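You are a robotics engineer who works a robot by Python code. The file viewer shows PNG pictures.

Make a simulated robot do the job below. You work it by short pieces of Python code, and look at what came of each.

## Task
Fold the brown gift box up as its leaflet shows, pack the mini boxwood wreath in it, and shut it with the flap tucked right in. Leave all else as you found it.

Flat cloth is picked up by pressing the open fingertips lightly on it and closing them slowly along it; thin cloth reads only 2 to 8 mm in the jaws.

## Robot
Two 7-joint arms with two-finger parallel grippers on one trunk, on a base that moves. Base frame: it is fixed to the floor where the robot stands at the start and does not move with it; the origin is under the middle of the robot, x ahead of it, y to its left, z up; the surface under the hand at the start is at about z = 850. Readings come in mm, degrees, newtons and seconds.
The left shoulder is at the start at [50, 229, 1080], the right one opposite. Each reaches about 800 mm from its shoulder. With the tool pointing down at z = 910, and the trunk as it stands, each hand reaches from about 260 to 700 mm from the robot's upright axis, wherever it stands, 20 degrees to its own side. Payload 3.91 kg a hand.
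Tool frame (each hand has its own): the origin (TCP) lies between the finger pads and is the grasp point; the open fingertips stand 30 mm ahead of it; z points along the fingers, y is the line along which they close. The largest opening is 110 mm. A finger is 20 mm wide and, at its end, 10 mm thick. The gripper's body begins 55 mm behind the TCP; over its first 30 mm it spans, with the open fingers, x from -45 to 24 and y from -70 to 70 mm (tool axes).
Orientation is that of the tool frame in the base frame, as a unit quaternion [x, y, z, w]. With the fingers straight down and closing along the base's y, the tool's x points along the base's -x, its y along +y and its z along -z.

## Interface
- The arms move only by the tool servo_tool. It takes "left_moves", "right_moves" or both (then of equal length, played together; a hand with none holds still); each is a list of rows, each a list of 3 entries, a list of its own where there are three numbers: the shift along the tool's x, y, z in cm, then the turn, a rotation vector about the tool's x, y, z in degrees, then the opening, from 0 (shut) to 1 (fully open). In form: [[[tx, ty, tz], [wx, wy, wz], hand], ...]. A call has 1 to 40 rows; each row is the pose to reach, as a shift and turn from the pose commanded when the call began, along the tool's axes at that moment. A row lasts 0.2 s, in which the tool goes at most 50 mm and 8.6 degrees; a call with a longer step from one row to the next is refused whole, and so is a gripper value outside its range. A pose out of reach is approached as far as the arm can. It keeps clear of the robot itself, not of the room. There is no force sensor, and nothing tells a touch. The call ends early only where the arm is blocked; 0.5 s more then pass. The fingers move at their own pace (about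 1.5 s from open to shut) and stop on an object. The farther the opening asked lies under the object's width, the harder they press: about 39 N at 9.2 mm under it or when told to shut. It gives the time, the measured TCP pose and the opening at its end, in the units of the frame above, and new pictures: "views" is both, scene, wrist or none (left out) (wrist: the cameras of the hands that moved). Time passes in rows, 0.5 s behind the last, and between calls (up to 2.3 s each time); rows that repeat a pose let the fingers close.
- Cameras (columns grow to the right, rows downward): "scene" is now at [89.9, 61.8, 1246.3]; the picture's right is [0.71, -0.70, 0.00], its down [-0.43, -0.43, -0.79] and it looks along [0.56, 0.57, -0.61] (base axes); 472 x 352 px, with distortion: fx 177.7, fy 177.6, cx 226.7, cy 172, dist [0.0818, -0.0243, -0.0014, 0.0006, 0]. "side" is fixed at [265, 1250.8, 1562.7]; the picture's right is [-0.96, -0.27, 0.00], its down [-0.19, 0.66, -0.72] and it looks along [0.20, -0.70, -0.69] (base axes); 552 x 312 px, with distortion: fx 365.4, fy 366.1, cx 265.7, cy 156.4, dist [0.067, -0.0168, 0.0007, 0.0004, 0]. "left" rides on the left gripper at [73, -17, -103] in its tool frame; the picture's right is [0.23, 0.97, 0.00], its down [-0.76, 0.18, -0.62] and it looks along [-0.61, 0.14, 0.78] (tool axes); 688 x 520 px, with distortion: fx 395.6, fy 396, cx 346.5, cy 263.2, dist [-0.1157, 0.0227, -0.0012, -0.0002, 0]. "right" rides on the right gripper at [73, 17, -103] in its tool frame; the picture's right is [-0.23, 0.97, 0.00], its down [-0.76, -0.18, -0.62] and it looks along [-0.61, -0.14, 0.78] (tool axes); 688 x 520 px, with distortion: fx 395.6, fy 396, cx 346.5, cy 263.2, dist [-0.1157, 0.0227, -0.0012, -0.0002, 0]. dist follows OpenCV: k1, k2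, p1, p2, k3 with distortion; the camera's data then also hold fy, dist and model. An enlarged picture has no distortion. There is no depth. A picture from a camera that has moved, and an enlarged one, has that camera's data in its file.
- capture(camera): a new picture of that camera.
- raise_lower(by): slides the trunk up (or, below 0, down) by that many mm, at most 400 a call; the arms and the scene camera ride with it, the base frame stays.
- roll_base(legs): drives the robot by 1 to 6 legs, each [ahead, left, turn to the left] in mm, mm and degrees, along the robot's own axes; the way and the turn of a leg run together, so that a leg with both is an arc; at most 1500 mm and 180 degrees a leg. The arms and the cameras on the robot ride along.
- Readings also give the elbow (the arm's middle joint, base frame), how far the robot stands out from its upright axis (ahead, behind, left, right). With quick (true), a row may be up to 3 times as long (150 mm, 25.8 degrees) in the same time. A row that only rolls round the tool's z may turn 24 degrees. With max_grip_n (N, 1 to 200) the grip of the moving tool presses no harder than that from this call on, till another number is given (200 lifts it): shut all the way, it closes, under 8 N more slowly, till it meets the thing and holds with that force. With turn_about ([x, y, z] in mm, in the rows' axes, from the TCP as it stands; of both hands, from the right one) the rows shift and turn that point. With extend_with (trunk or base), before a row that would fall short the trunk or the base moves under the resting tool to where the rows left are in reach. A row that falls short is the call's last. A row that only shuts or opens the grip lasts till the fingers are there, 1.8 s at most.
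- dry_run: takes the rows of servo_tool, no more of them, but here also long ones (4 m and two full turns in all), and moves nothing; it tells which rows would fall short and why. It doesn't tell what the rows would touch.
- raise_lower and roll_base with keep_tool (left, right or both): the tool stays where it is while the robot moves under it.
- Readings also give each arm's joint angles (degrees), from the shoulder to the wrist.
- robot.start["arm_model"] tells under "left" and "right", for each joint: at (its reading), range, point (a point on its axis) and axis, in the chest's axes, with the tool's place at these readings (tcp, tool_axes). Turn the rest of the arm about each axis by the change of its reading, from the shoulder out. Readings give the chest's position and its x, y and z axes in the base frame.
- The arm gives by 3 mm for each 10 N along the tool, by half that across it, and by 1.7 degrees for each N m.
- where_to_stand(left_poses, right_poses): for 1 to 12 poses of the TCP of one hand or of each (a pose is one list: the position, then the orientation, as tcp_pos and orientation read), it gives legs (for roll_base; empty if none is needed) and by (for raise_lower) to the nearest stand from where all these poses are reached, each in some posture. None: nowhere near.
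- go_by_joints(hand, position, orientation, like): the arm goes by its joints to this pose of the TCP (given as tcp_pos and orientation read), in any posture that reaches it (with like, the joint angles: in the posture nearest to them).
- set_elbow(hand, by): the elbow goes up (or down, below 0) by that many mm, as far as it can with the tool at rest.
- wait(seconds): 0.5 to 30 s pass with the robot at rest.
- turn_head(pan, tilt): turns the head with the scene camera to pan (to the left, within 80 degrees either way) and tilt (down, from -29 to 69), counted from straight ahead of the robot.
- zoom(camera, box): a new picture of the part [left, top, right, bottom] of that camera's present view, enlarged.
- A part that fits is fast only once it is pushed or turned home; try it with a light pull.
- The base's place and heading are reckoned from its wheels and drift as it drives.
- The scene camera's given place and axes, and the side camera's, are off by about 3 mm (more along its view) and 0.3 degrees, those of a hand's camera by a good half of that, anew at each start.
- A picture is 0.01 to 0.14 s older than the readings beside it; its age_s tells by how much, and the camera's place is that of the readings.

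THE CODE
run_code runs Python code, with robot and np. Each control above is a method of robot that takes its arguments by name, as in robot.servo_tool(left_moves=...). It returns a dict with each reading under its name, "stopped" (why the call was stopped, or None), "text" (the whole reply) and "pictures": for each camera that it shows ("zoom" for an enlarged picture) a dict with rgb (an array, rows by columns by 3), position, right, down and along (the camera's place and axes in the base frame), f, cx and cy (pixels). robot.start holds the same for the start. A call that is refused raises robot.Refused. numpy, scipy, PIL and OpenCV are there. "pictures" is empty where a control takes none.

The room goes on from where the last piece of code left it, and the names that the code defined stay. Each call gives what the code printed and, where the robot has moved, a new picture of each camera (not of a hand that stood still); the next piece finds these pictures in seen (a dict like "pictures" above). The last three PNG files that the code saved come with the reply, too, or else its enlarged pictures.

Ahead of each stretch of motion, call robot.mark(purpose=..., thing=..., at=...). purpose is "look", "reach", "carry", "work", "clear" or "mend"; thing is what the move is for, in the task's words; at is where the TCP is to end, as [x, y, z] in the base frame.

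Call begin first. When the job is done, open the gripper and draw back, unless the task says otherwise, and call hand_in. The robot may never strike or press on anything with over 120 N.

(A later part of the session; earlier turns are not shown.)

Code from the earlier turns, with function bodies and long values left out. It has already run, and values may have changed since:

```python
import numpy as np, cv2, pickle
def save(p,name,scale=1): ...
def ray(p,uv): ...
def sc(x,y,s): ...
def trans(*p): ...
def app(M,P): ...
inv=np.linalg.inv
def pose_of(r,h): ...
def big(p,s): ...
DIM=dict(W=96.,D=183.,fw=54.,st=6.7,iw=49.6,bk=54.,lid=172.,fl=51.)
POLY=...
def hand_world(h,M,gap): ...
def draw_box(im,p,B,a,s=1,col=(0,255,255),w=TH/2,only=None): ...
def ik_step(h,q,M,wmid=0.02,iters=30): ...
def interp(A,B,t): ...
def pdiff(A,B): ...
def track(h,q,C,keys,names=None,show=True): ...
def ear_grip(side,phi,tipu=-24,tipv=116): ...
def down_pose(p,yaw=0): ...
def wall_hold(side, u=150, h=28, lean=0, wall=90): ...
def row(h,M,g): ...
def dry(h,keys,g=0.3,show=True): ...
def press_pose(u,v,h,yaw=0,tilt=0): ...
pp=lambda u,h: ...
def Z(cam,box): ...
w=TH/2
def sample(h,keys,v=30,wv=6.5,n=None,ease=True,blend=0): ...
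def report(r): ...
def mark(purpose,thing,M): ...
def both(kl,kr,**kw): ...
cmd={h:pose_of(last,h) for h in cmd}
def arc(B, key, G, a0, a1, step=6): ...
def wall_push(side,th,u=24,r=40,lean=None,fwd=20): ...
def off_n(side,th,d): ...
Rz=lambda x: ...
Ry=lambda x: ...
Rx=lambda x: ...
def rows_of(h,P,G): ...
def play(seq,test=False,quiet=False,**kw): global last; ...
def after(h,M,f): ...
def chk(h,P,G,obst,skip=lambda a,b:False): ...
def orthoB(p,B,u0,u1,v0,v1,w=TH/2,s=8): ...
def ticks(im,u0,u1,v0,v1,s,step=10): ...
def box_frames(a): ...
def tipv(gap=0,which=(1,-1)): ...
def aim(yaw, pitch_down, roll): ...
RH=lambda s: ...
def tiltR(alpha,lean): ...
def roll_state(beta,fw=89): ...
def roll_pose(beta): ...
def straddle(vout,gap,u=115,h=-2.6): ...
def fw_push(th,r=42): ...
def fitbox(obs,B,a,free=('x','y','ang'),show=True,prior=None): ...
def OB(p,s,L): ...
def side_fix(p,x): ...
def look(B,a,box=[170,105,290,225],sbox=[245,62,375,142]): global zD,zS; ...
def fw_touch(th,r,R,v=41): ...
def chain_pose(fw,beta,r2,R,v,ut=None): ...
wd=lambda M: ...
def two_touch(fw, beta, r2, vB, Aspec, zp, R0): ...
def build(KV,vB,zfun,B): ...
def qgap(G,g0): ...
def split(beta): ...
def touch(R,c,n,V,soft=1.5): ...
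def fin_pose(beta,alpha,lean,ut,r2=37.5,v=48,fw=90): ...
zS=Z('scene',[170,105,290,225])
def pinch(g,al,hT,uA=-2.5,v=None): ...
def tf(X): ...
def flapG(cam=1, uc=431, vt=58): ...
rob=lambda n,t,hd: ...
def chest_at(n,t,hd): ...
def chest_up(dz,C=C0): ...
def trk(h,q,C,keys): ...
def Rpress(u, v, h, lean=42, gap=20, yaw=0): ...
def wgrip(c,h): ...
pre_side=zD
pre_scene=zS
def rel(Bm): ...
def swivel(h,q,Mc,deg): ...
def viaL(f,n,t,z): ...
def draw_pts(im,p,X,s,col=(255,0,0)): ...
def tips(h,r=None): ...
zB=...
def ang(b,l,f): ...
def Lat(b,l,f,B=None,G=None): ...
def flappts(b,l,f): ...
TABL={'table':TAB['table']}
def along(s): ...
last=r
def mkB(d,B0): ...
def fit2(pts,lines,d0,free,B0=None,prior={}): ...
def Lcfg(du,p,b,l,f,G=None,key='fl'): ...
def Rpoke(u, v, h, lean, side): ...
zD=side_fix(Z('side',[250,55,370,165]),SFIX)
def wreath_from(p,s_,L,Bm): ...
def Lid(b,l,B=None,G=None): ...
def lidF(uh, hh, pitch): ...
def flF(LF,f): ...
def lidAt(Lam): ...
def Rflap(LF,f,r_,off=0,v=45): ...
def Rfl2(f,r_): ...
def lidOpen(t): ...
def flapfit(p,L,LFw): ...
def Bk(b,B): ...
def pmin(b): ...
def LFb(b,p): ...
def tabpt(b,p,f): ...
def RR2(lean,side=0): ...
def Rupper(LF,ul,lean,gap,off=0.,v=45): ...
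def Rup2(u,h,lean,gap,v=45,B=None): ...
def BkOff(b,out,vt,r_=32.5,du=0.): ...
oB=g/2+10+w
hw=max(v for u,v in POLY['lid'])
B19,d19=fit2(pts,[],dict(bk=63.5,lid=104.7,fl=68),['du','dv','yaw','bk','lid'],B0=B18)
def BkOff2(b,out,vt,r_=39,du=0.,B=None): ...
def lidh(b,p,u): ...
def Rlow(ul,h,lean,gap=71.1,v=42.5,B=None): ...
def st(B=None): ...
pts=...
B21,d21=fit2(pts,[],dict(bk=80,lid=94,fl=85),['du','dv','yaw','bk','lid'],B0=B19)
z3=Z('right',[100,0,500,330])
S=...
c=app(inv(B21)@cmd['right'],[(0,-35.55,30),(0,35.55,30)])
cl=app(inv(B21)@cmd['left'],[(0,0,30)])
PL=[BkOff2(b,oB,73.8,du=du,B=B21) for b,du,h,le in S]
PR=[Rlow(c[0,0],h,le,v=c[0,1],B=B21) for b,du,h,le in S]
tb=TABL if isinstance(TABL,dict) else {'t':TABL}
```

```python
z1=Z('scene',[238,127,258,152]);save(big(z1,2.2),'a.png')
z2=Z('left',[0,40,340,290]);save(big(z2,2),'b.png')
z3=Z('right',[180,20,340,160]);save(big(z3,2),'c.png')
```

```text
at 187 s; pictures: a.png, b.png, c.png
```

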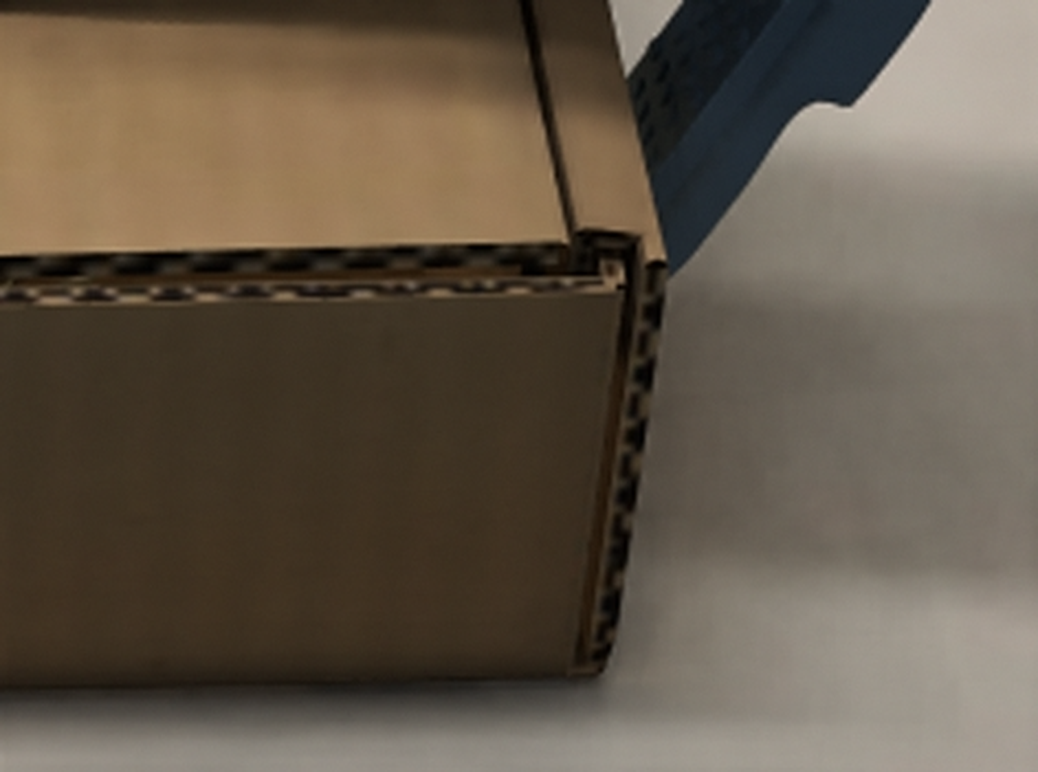

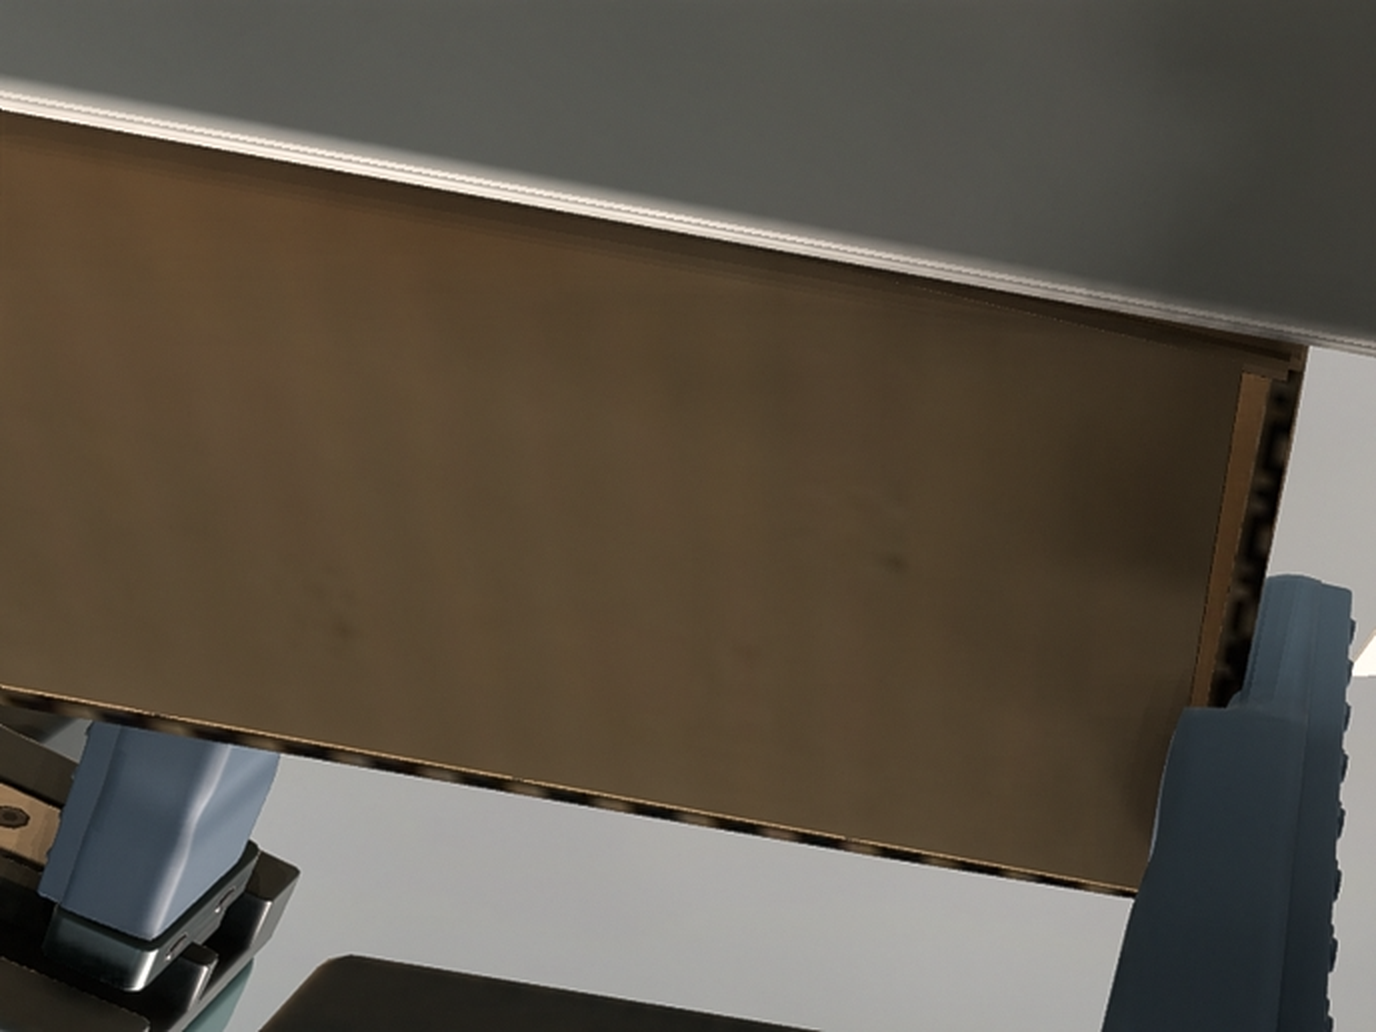

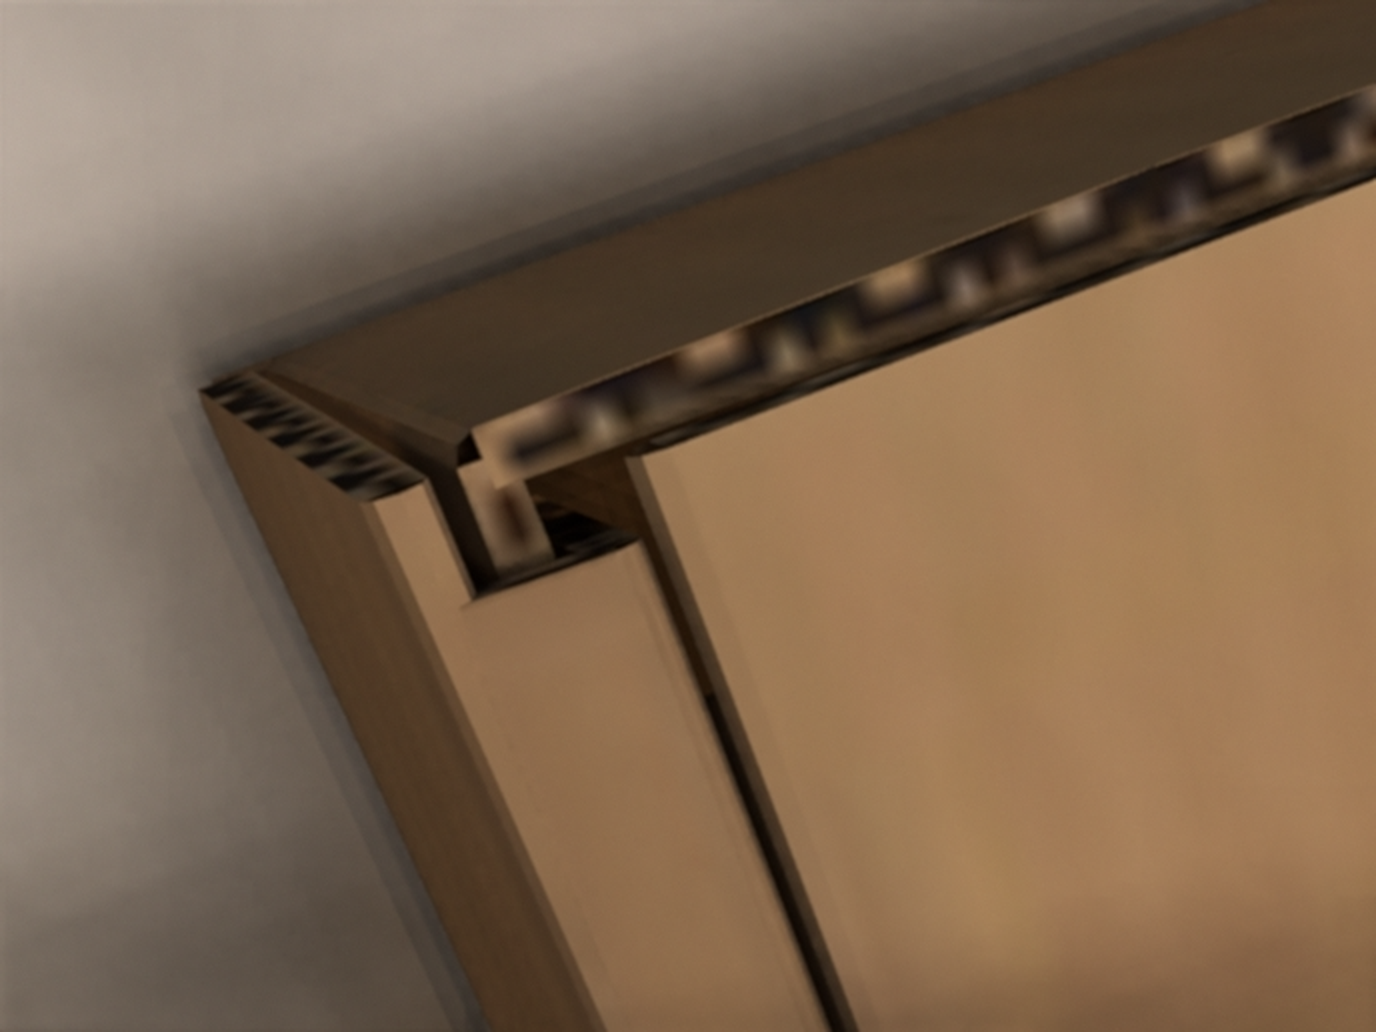

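```python
def tri(obs):
    A=np.zeros((3,3));b_=np.zeros(3)
    for p,uv in obs:
        d=ray(p,uv)[0];d=d/np.linalg.norm(d);Pm=np.eye(3)-np.outer(d,d);A+=Pm;b_+=Pm@np.array(p['position'])
    X=np.linalg.solve(A,b_)
    e=[np.linalg.norm(np.cross(X-p['position'],ray(p,uv)[0]/np.linalg.norm(ray(p,uv)[0]))) for p,uv in obs]
    return app(inv(B21),X)[0],e
for nm,a_,c_ in [('lid corner',(567,243),(641,457)),('strip inner',(577,229),(640,541)),('fw top outer',(666,261),(375,502)),('fw top inner',(646,261),(422,481)),('side top',(624,290),(470,430)),('fw bottom',(603,675),(200,391))]:
    X,e=tri([(z1,sc(*a_,2.2)),(z3,sc(*c_,2))]);print(nm,np.round(X,2),np.round(e,2))
print(np.round(app(inv(B21),[z1['position'],z2['position'],z3['position']]),0))
```

```text
lid corner [ 7.88 96.78 56.25] [1.05 1.05]
strip inner [ 6.67 94.07 56.  ] [0.94 0.94]
fw top outer [-1.92 98.25 55.14] [1.03 1.03]
fw top inner [3.000e-02 9.836e+01 5.521e+01] [1.09 1.09]
side top [ 2.44 99.15 52.47] [0.66 0.66]
fw bottom [-1.35 97.48  0.89] [1.18 1.18]
[[ 88. 546. 387.]
 [183. 207. -34.]
 [-16. 116. 166.]]
at 187 s; pictures: none, as the robot has not moved
```

```python
def onv(p,uv,v0,B=None):
    B=B21 if B is None else B
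    o=app(inv(B),p['position'])[0];d=ray(p,uv)@B[:3,:3];t=(v0-o[1])/d[:,1];return o+t[:,None]*d
z4=Z('left',[0,195,100,245]);save(big(z4,2),'a.png')
z5=Z('left',[185,225,285,275]);save(big(z5,2),'b.png')
z6=Z('scene',[190,130,215,150]);save(big(z6,2.2),'c.png')
print(z4['rgb'].shape,z5['rgb'].shape,POLY['iw'])
```

```text
(516, 688, 3) (516, 688, 3) [(-59.8, -93), (-59.8, 93), (-110.4, 90.5), (-110.4, 70.5), (-113.4, 68.7), (-113.4, 37.5), (-110.4, 35.8), (-110.4, -35.8), (-113.4, -37.5), (-113.4, -68.7), (-110.4, -70.5), (-110.4, -90.5)]
at 187 s; pictures: a.png, b.png, c.png
```

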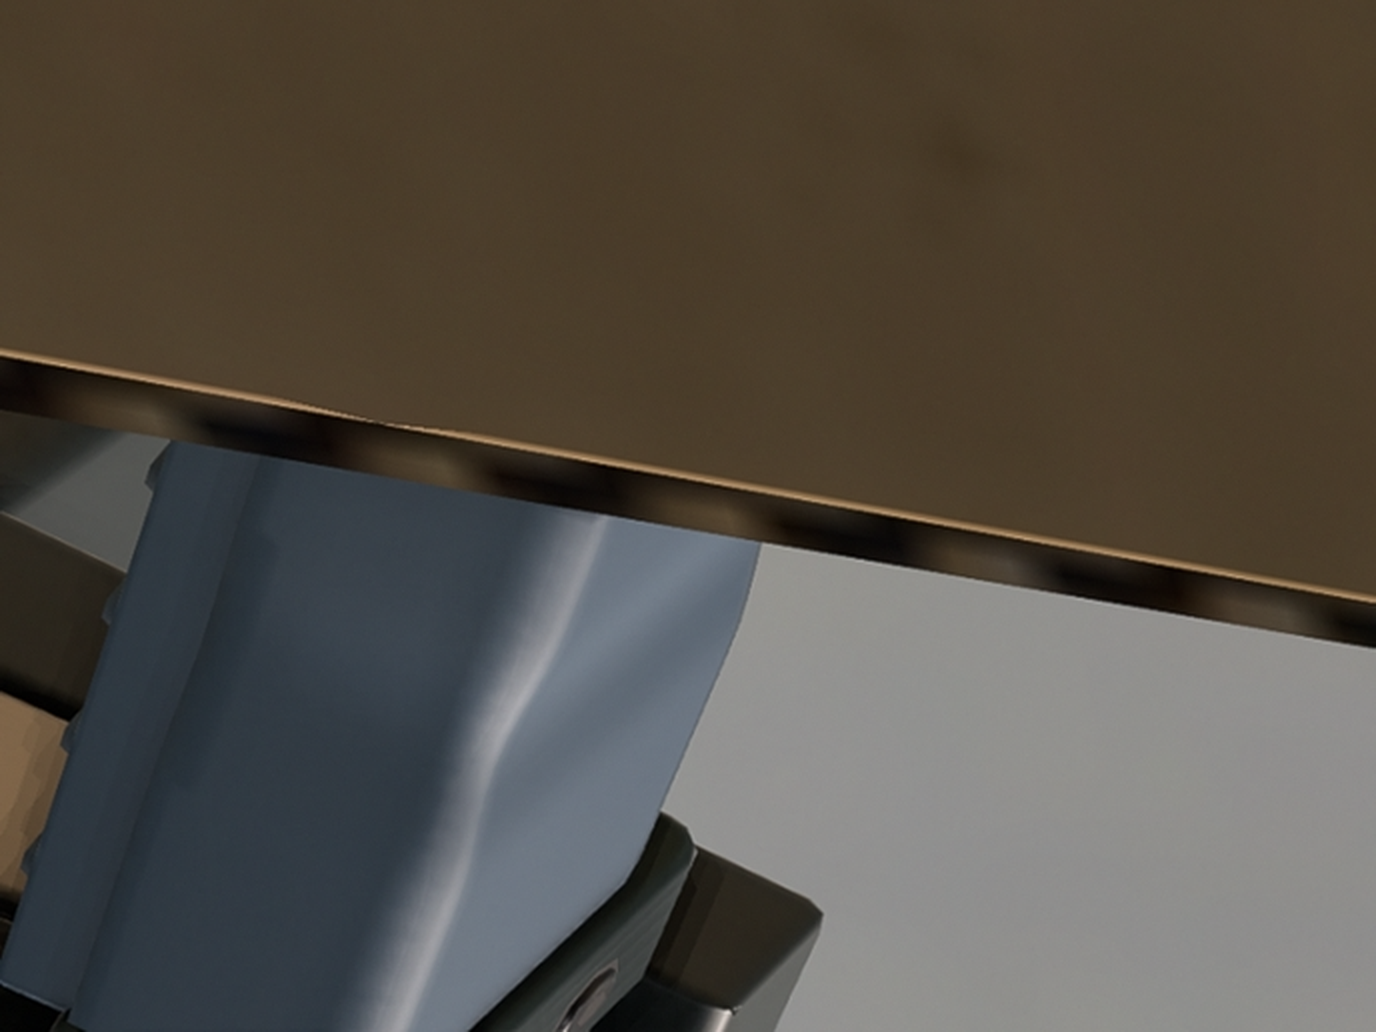

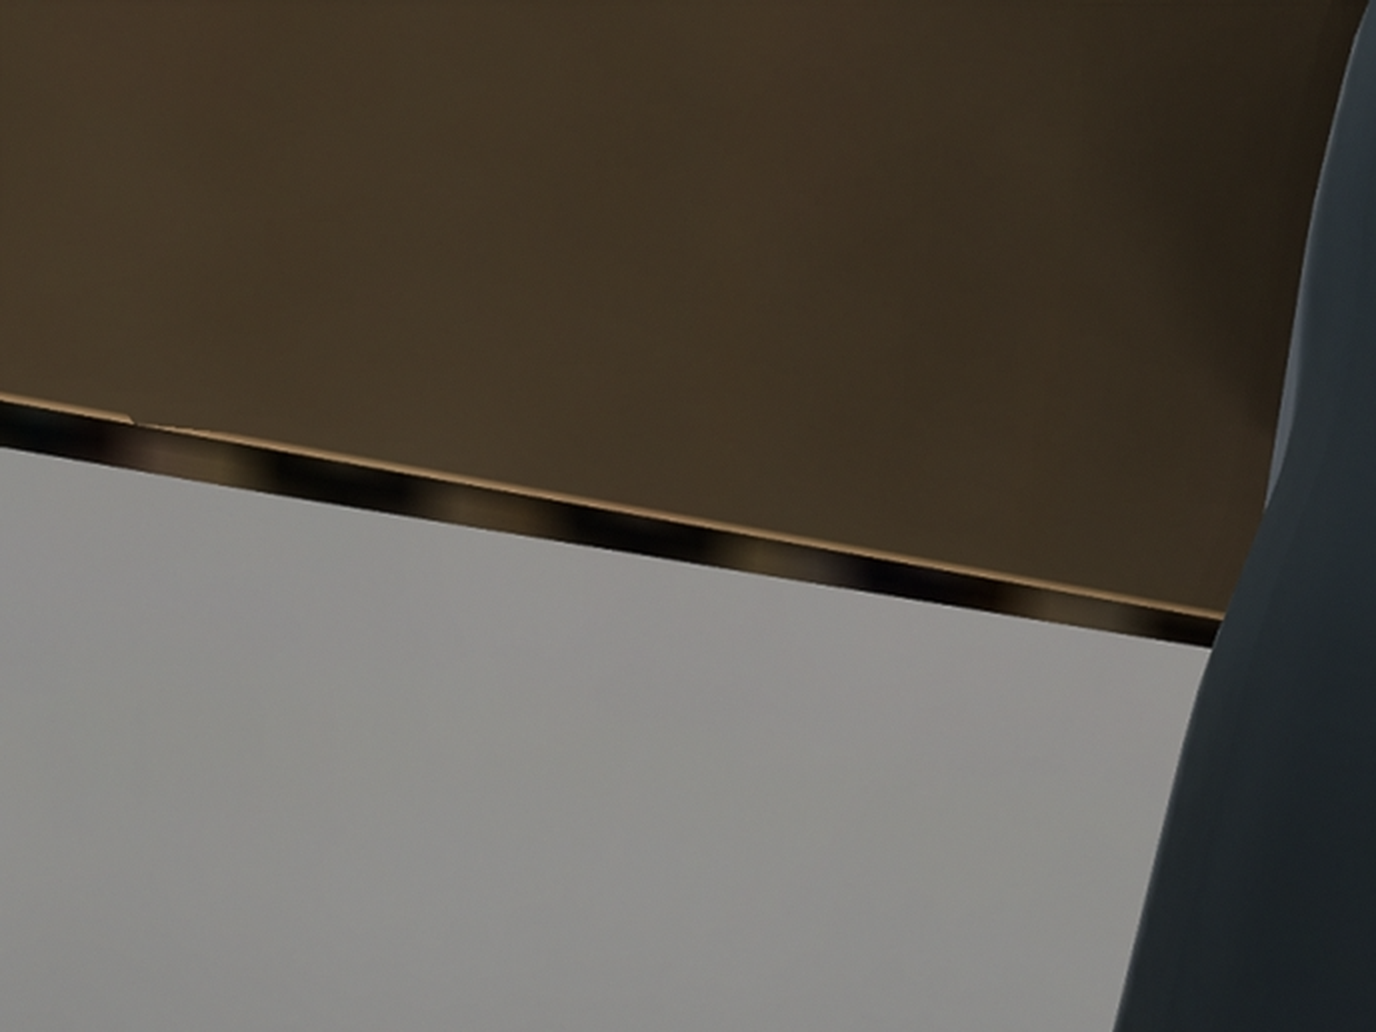

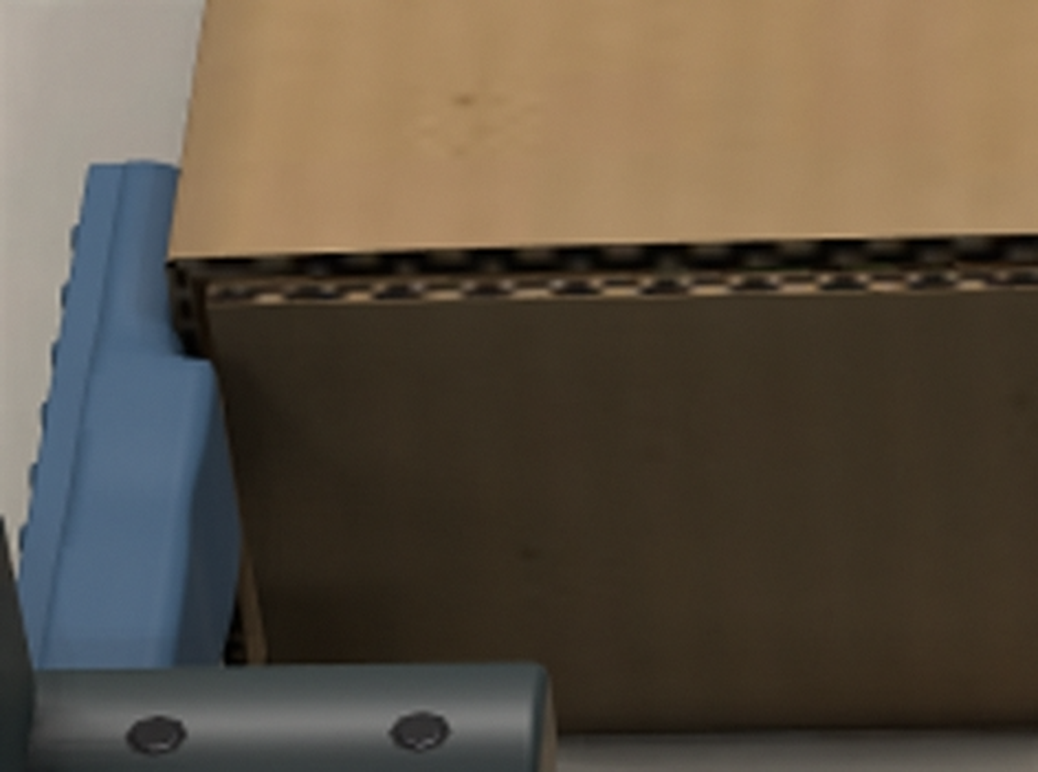

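```python
for p,s,L in [(z4,2,[((2,357),(2,411)),((1374,604),(1374,648))]),(z5,2,[((2,402),(2,447)),((1200,618),(1200,647))]),
              (z6,2.2,[((230,309),(230,258)),((1030,291),(1030,235))]),(z1,2.2,[((5,308),(5,257)),((560,294),(560,243))])]:
    for a_,c_ in L:
        A=onv(p,sc(*a_,s),98.3)[0];C=onv(p,sc(*c_,s),96.3)[0];print(np.round(A,2),np.round(C,2),'dh',round(C[2]-A[2],2))
```

```text
[82.48 98.3  52.42] [80.   96.3  55.95] dh 3.53
[117.85  98.3   52.91] [116.38  96.3   56.16] dh 3.25
[147.22  98.3   53.3 ] [146.52  96.3   56.38] dh 3.08
[177.39  98.3   53.73] [177.39  96.3   56.33] dh 2.6
[178.81  98.3   49.64] [178.47  96.3   53.62] dh 3.99
[108.47  98.3   50.48] [108.32  96.3   55.01] dh 4.52
[64.56 98.3  50.88] [64.57 96.3  55.59] dh 4.7
[ 9.28 98.3  51.74] [ 9.51 96.3  56.44] dh 4.7
at 187 s; pictures: none, as the robot has not moved
```

```python
import os,glob
G=globals()
for k,v in list(G.items()):
    if isinstance(v,dict) and 'rgb' in v:
        print(k,v['rgb'].shape,np.round(v['position']),round(float(v['f'])),end=' | ')
    elif isinstance(v,dict) and any(isinstance(x,dict) and 'rgb' in x for x in v.values()):
        print('DICT',k,list(v.keys()),end=' | ')
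print()
print(os.getcwd(),sorted(glob.glob('*.png'))[:80])
zl=Z('side',[100,140,230,270]);save(big(zl,2.5),'a.png')
zl2=Z('scene',[95,45,185,105]);save(big(zl2,3),'b.png')
```

```text
DICT seen ['scene', 'right', 'left', 'side'] | DICT P0 ['scene', 'right', 'left', 'side'] | zs (315, 552, 3) [ 265. 1251. 1563.] 1066 | zc (351, 472, 3) [  90.   62. 1246.] 485 | zl (516, 688, 3) [ 232.  264. 1036.] 600 | zr (516, 688, 3) [ 342.   56. 1191.] 642 | zc1 (351, 472, 3) [  90.   62. 1246.] 712 | zc2 (351, 472, 3) [  90.   62. 1246.] 1015 | zw (315, 552, 3) [ 265. 1251. 1563.] 1294 | zs1 (315, 552, 3) [ 265. 1251. 1563.] 1650 | za (315, 552, 3) [ 265. 1251. 1563.] 1012 | zb (351, 472, 3) [  90.   62. 1246.] 417 | zd (351, 472, 3) [  90.   62. 1246.] 298 | p (351, 472, 3) [ -79.  184. 1238.] 2510 | z1 (351, 472, 3) [ -79.  184. 1238.] 2510 | z2 (516, 688, 3) [214. 379. 817.] 707 | z3 (516, 688, 3) [ 363.  218. 1017.] 1318 | pl (520, 688, 3) [215. 377. 817.] 396 | pr (520, 688, 3) [ 365.  203. 1043.] 396 | z4 (516, 688, 3) [214. 379. 817.] 2226 | zS (351, 472, 3) [ -79.  184. 1238.] 844 | zD (315, 552, 3) [ 260. 1252. 1564.] 1217 | zD_now (315, 552, 3) [ 265. 1251. 1563.] 1445 | zS_now (351, 472, 3) [  33.  231. 1237.] 524 | zl2 (516, 688, 3) [ 314.  394. 1008.] 948 | pL (520, 688, 3) [ 314.  394. 1008.] 396 | zl3 (516, 688, 3) [ 314.  394. 1008.] 1228 | zr3 (516, 688, 3) [390. 242. 986.] 531 | DICT G ['robot', 'np', '__builtins__', 'seen', 'cv2', 'pickle', 'Image', 'save', 'z', 'cam_R', 'Kof', 'dist_of', 'proj', 'ray', 'onz', 'tri', 'ortho', 'P0', 'zs', 'zc', 'zl', 'zr', 'zc1', 'zc2', 'zw', 'h', 'a', 'b', 'X', 'zs1', 'sc', 'Z', 'L', 'LP', 'S', 'SP', 'S2', 'SP2', 'frame', 'D', 'u', 'v', 'm', 'off', 'o', 'k', 'za', 'zb', 'zd', 'Rot', 'Slerp', 'least_squares', 'AM', 'T', 'rot_about',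 'trans', 'app', 'inv', 'pose_of', 'chest_of', 'fk', 'toolpose', 'boxv', 'cyl', 'hand_parts', 'ConvexHull', 'draw_hull', 'big', 'R0', 'p', 'n', 's', 'im', 'V', 'nnls', 'cdist', 'mindist', 'TH', 'DIM', 'box_frames', 'mir', 'POLY', 'box_parts', 'Bpose', 'hand_world', 'draw_box', 'ik_step', 'interp', 'pdiff', 'track', 'ear_grip', 'phi', 'gl', 'gr', 'tab', 'sa', 'F', 'ea', 'HL', 'down_pose', 'wall_hold', 'd', 'C', 'FR', 'keys', 'cmd', 'opn', 'last', 'row', 'dry', 'Bv', 'r', 'u0', 'v0', 'qs', 'press_pose', 'pp', 'B0', 'z1', 'z2', 'z3', 'fitbox', 'w', 'o1', 'o2', 'i', 'dd', 'sample', 'report', 'play', 'mark', 'both', 'TA', 'nT', 'tT', 'E0', 'B1', 'kr', 'kl', 'pl', 'pr', 'seq', 'slow', 'tgt', 'Bs', '_', 'z4', 'gi', 'TAB', 'pre', 'rt', 'g0', 'arc', 'Bm', 'am', 'TIP', 'wall_push', 'RH', 'th', 'M', 'H', 'bp', 'off_n', 'k1', 'p57', 'k2', 'k3', 'pa', 'cm', 'pb', 'g', 'ok', 'look', 'zS', 'zD', 'B2', 'a2', 'flip', 'gl2', 'ph', 'tu', 'A', 'Rz', 'Ry', 'Rx', 'eLg', 'sw', 'kl2', 'rows_of', 'after', 'chk', 'TF', 'up', 'preR', 'mid', 'ob', 'pl2', 'pr2', 'gL', 'gR', 'p1', 'p2', 'a_', 'e94', 'hold_up', 'Bf', 'a3', 'gh', 'hp', 'orthoB', 'ticks', 'Bz', 'g2', 'tipv', 'touch', 'aim', 'fw_push', 'TB', 'RV', 'tiltR', 'R1', 'R2', 'roll_state', 'roll_pose', 'under', 'out', 'st', 'pc', 'm2', 'straddle', 'S1', 'ks', 'gs', 'c0', 't', 'gg', 'R', 'pad', 'B3', 'RHW', 'OB', 'zD_now', 'zS_now', 'cal', 'side_fix', 'F_', 's_', 'SFIX', 'ob_', 'B4', 'a4', 'B5', 'Rn', 'fw_touch', 't1', 'f', 'B5f', 'a5', 'chain_pose', 'Rb', 'K', 'PL', 'r2', 'c', 'sh', 'wd', 'B6', 'a6', 'zz', 'zl2', 'pL', 'zl3', 'zr3', 'ob2', 'Bl', 'al', 'Mm', 'Fc', 'W_', 'split', 'two_touch', 'KV', 'PV', 'GV', 'R_', 'prev', 'zp', 'dlt', 'B6l', 'build', 'GL', 'qgap', 'a7', 'B7', 'g_', 'B7l', 'a8', 'B8', 'B8l', 'a9', 'B9l', 'st_', 'fin_pose', 'KF',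 'PF', 'GF', 'inspect', 'nme', 'pinch', 'rows', 'P', 'G', 'time', 'tf', 'nm', 'uv', 'tb', 'LEAF', 'bs', 'Wb', 'Wc', 'WRE', 'C0', 'qL', 'aF', 'flapG', 'curl', 'rob', 'chest_at', 'C1', 'cam', 'rng', 'sol', 'lo', 'hi', 'q', 'e1', 'e2', 'q0', 'chest_up', 'Cu', 'name', 'Bt', 'trk', 'Rpress', 't0', 'n_', 't_', 'hd', 'dz', 'Q', 'w_', 'qr', 'Gp', 'dzB', 'way', 'KL', 'R_up', 'R_wait', 'PR', 'd0', 'PLf', 'GR', 'N', 'PRf', 'GRf', 'BLK', 'hl', 'hr', 'tv', 'nv', 'R_1', 'R_mid', 'res', 'B10', 'M1', 'uB', 'vB', 'wgrip', 'Wpre', 'K1', 'K2', 'Km', 'pairs', 'Xs', 'Xb', 'Wc2', 'Wg', 'B11', 'cB', 'Wd', 'Ka', 'Kb', 'Kc', 'Kd', 'walls', 'M0', 'pre_side', 'pre_scene', 'Fg', 'B12', 'zA', 'zL', 'zR', 'oS', 'oL', 'oR', 'a1', 'rel', 'Bs2', 'Bl_', 'Br_', 'Ba', 'C2', 'qR', 'Gf', 'Lpre', 'swivel', 'OBS', 'q1', 'viaL', 'KLa', 'PLa', 'KC', 'PC', 'Rhov', 'Rm', 'PRa', 'draw_pts', 'tips', 'zB', 'Lg', 'Rp1', 'Rp2', 'PRb', 'PLb', 'ang', 'Lat', 'flappts', 'TABL', 'bp_', 'fix', 'cv', 'tot', 'along', 'ss', 'step', 'rem', 'aN', 'ML', 'zD2', 'zS2', 'E', 'pts', 'axs', 'C3', 'mkB', 'fit2', 'TOPL', 'BOTL', 'STI', 'STO', 'lines', 'Bt1', 'd1', 'Gn', 'Lcfg', 'cf', 'PLr', 'Rup', 'PRr', 'dN', 'B13', 'Rpoke', 'Lb', 'Rh', 'WR', 'Bt2', 'd2', 'ptsL', 'ptsR', 'Bt3', 'd3', 'wreath_from', 'wc', 'B14', 'Gl', 'Lid', 'Lp', 'nL', 'Rd', 'Re', 'PR1', 'PR2', 'Gl2', 'lidF', 'flF', 'lidAt', 'RR', 'Rflap', 'LF1', 'b1', 'KLc', 'PLc', 'Rw', 'Ra', 'Rc', 'Rw2', 'dl', 'LF', 'fx', 'mm', 'Bt4', 'd4', 'F4', 'LF4', 'B15', 'Mr', 'dR', 'cur', 'Rfl2', 'KR1', 'Rback', 'lidOpen', 'PLo', 'd_', 'LFw', 'flapfit', 'Gb', 'Bk', 'La', 'Lm', 'B16', 'Gb2', 'B17', 'pmin', 'LFb', 'tabpt', 'RR2', 'Rlow', 'LF0', 'Rpre', 'Rmid', 'Bt5', 'd5', 'B18', 'stages', 'KR', 'r_', 'Rupper', 'ul', 'bs_', 'ln', 'gp', 'l_', 'cl', 'Bt6', 'd6', 'Rup2', 'x', 'BkOff', 'oB', 'L1', 'L2',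 'fn', 'hw', 'B19', 'd19', 'BkOff2', 'lidh', 'du', 'le', 'ps', 'vts', 'B20', 'd20', 'B21', 'd21', 'c_', 'e', 'onv', 'z5', 'z6', 'os', 'glob'] | pre_side (315, 552, 3) [ 260. 1252. 1564.] 796 | pre_scene (351, 472, 3) [  34.  232. 1237.] 415 | zA (351, 472, 3) [ -78.  184. 1237.] 1121 | zL (516, 688, 3) [215. 377. 817.] 344 | zR (516, 688, 3) [ 173.  -79. 1121.] 908 | zB (351, 472, 3) [ -79.  184. 1237.] 1406 | zD2 (315, 552, 3) [ 260. 1252. 1564.] 893 | zS2 (351, 472, 3) [ -81.  184. 1240.] 284 | z5 (516, 688, 3) [214. 379. 817.] 2639 | z6 (351, 472, 3) [ -79.  184. 1238.] 2838 | 
/workdir/runs/start0 ['a.png', 'b.png', 'c.png']
at 187 s; pictures: a.png, b.png
```

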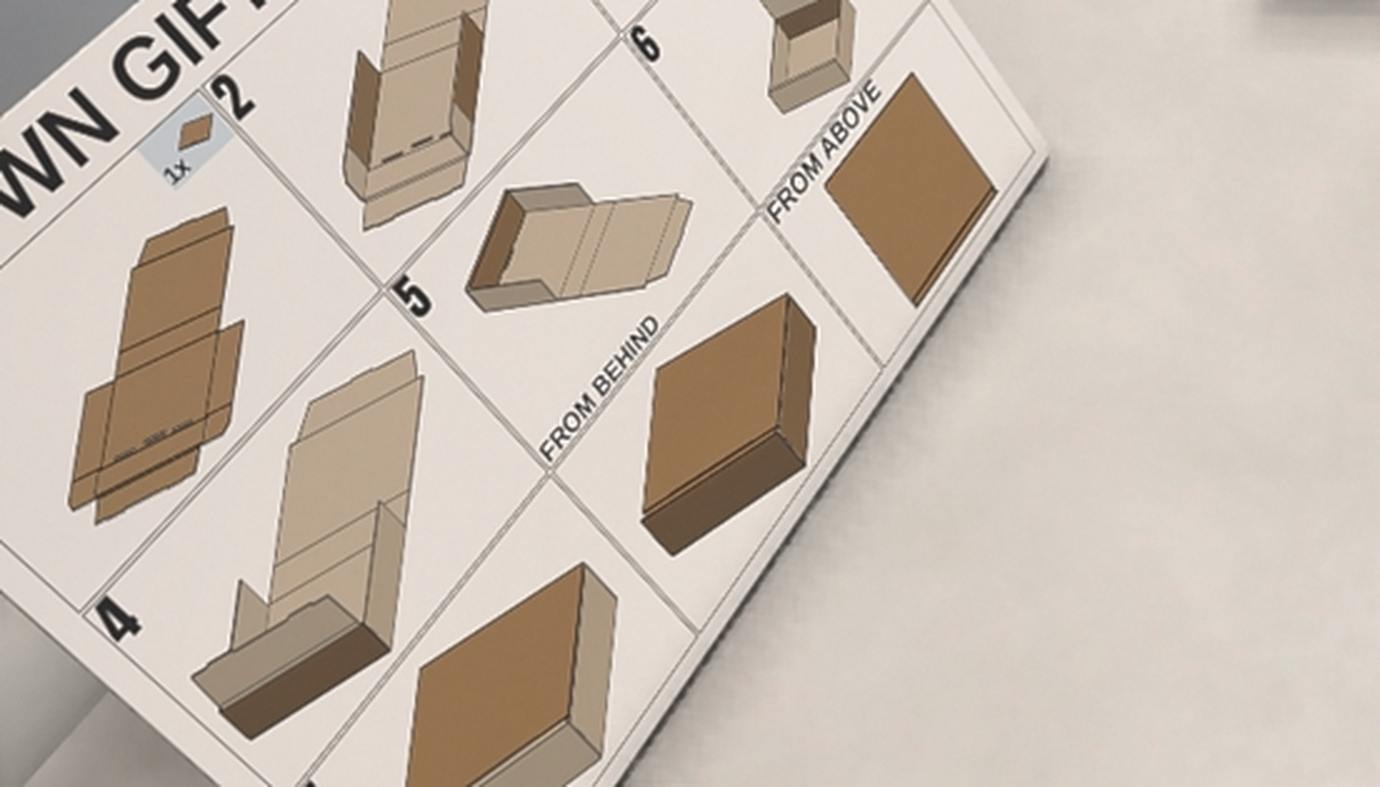

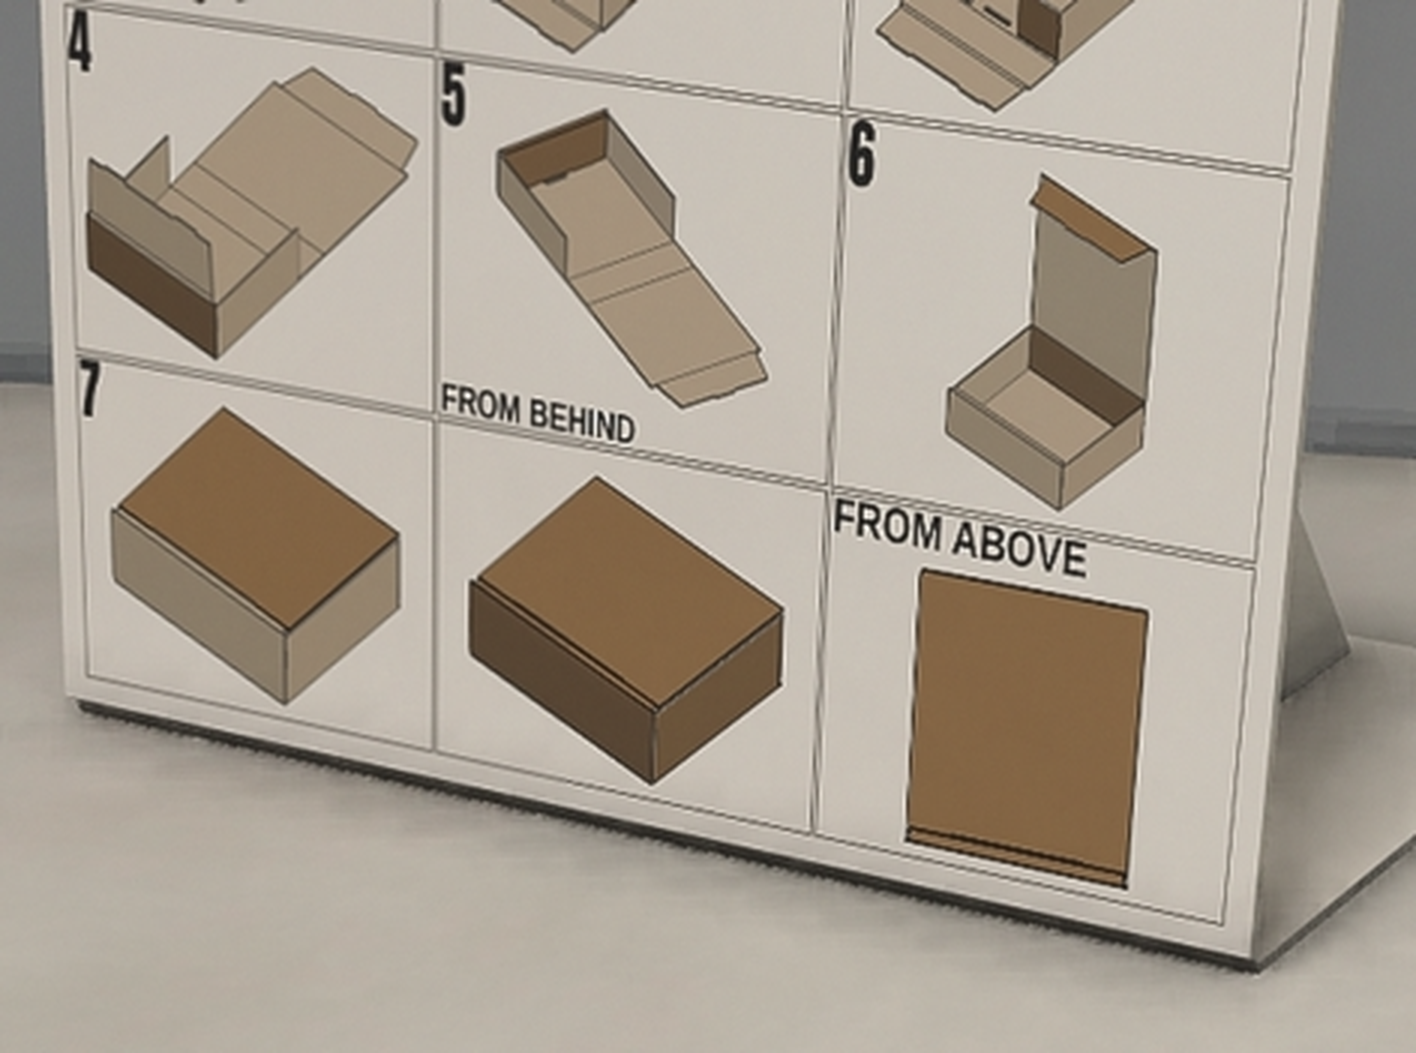

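```python
del G
names=['zs','zc','zr','zc1','zc2','zs1','za','zb','zd','zA','zB','zR','zD2','pre_side','pre_scene','zl3','zr3','zS2']
W_,H_=460,345
sheet=np.zeros((H_*5,W_*4,3),np.uint8)
for i,k in enumerate(names):
    im=cv2.resize(np.ascontiguousarray(globals()[k]['rgb']),(W_,H_));cv2.putText(im,k,(5,25),0,0.9,(255,0,0),2)
    sheet[(i//4)*H_:(i//4+1)*H_,(i%4)*W_:(i%4+1)*W_]=im
save(sheet,'a.png')
print(DIM)
```

```text
{'W': 96.0, 'D': 183.0, 'fw': 54.0, 'st': 6.7, 'iw': 49.6, 'bk': 54.0, 'lid': 172.0, 'fl': 51.0}
at 187 s; pictures: a.png
```

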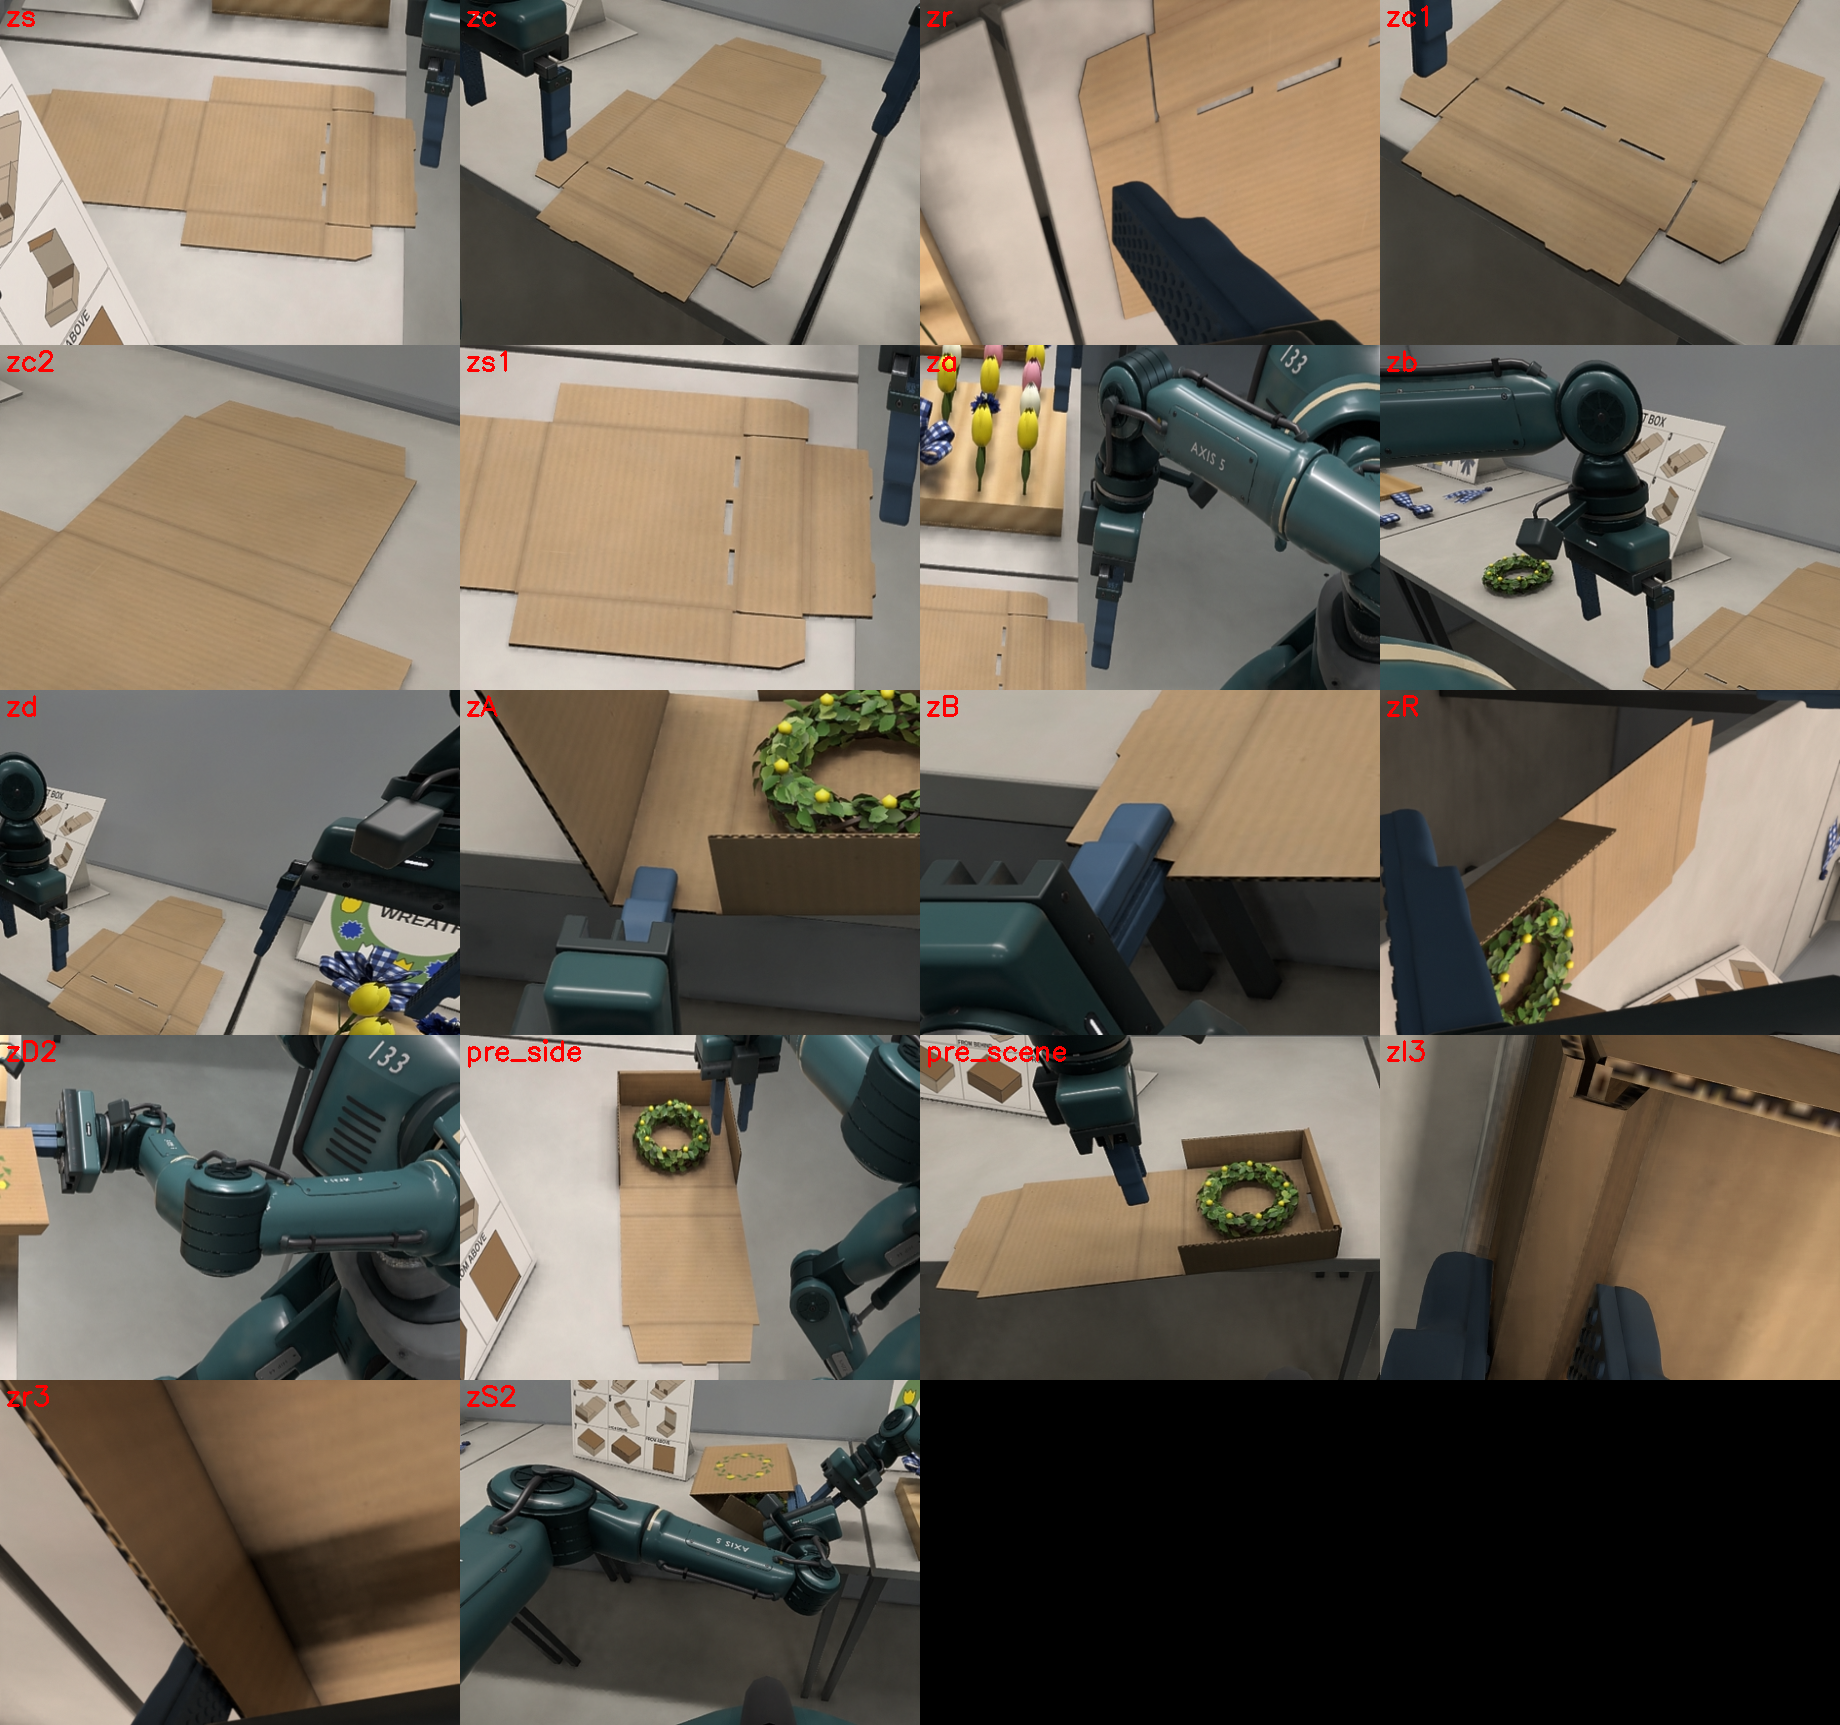

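```python
save(big(zB,3),'a.png'); save(big(pre_side,3)[600:,400:1300],'b.png'); save(big(pre_scene,3)[300:900,:700],'c.png')
```

```text
at 187 s; pictures: a.png, b.png, c.png
```

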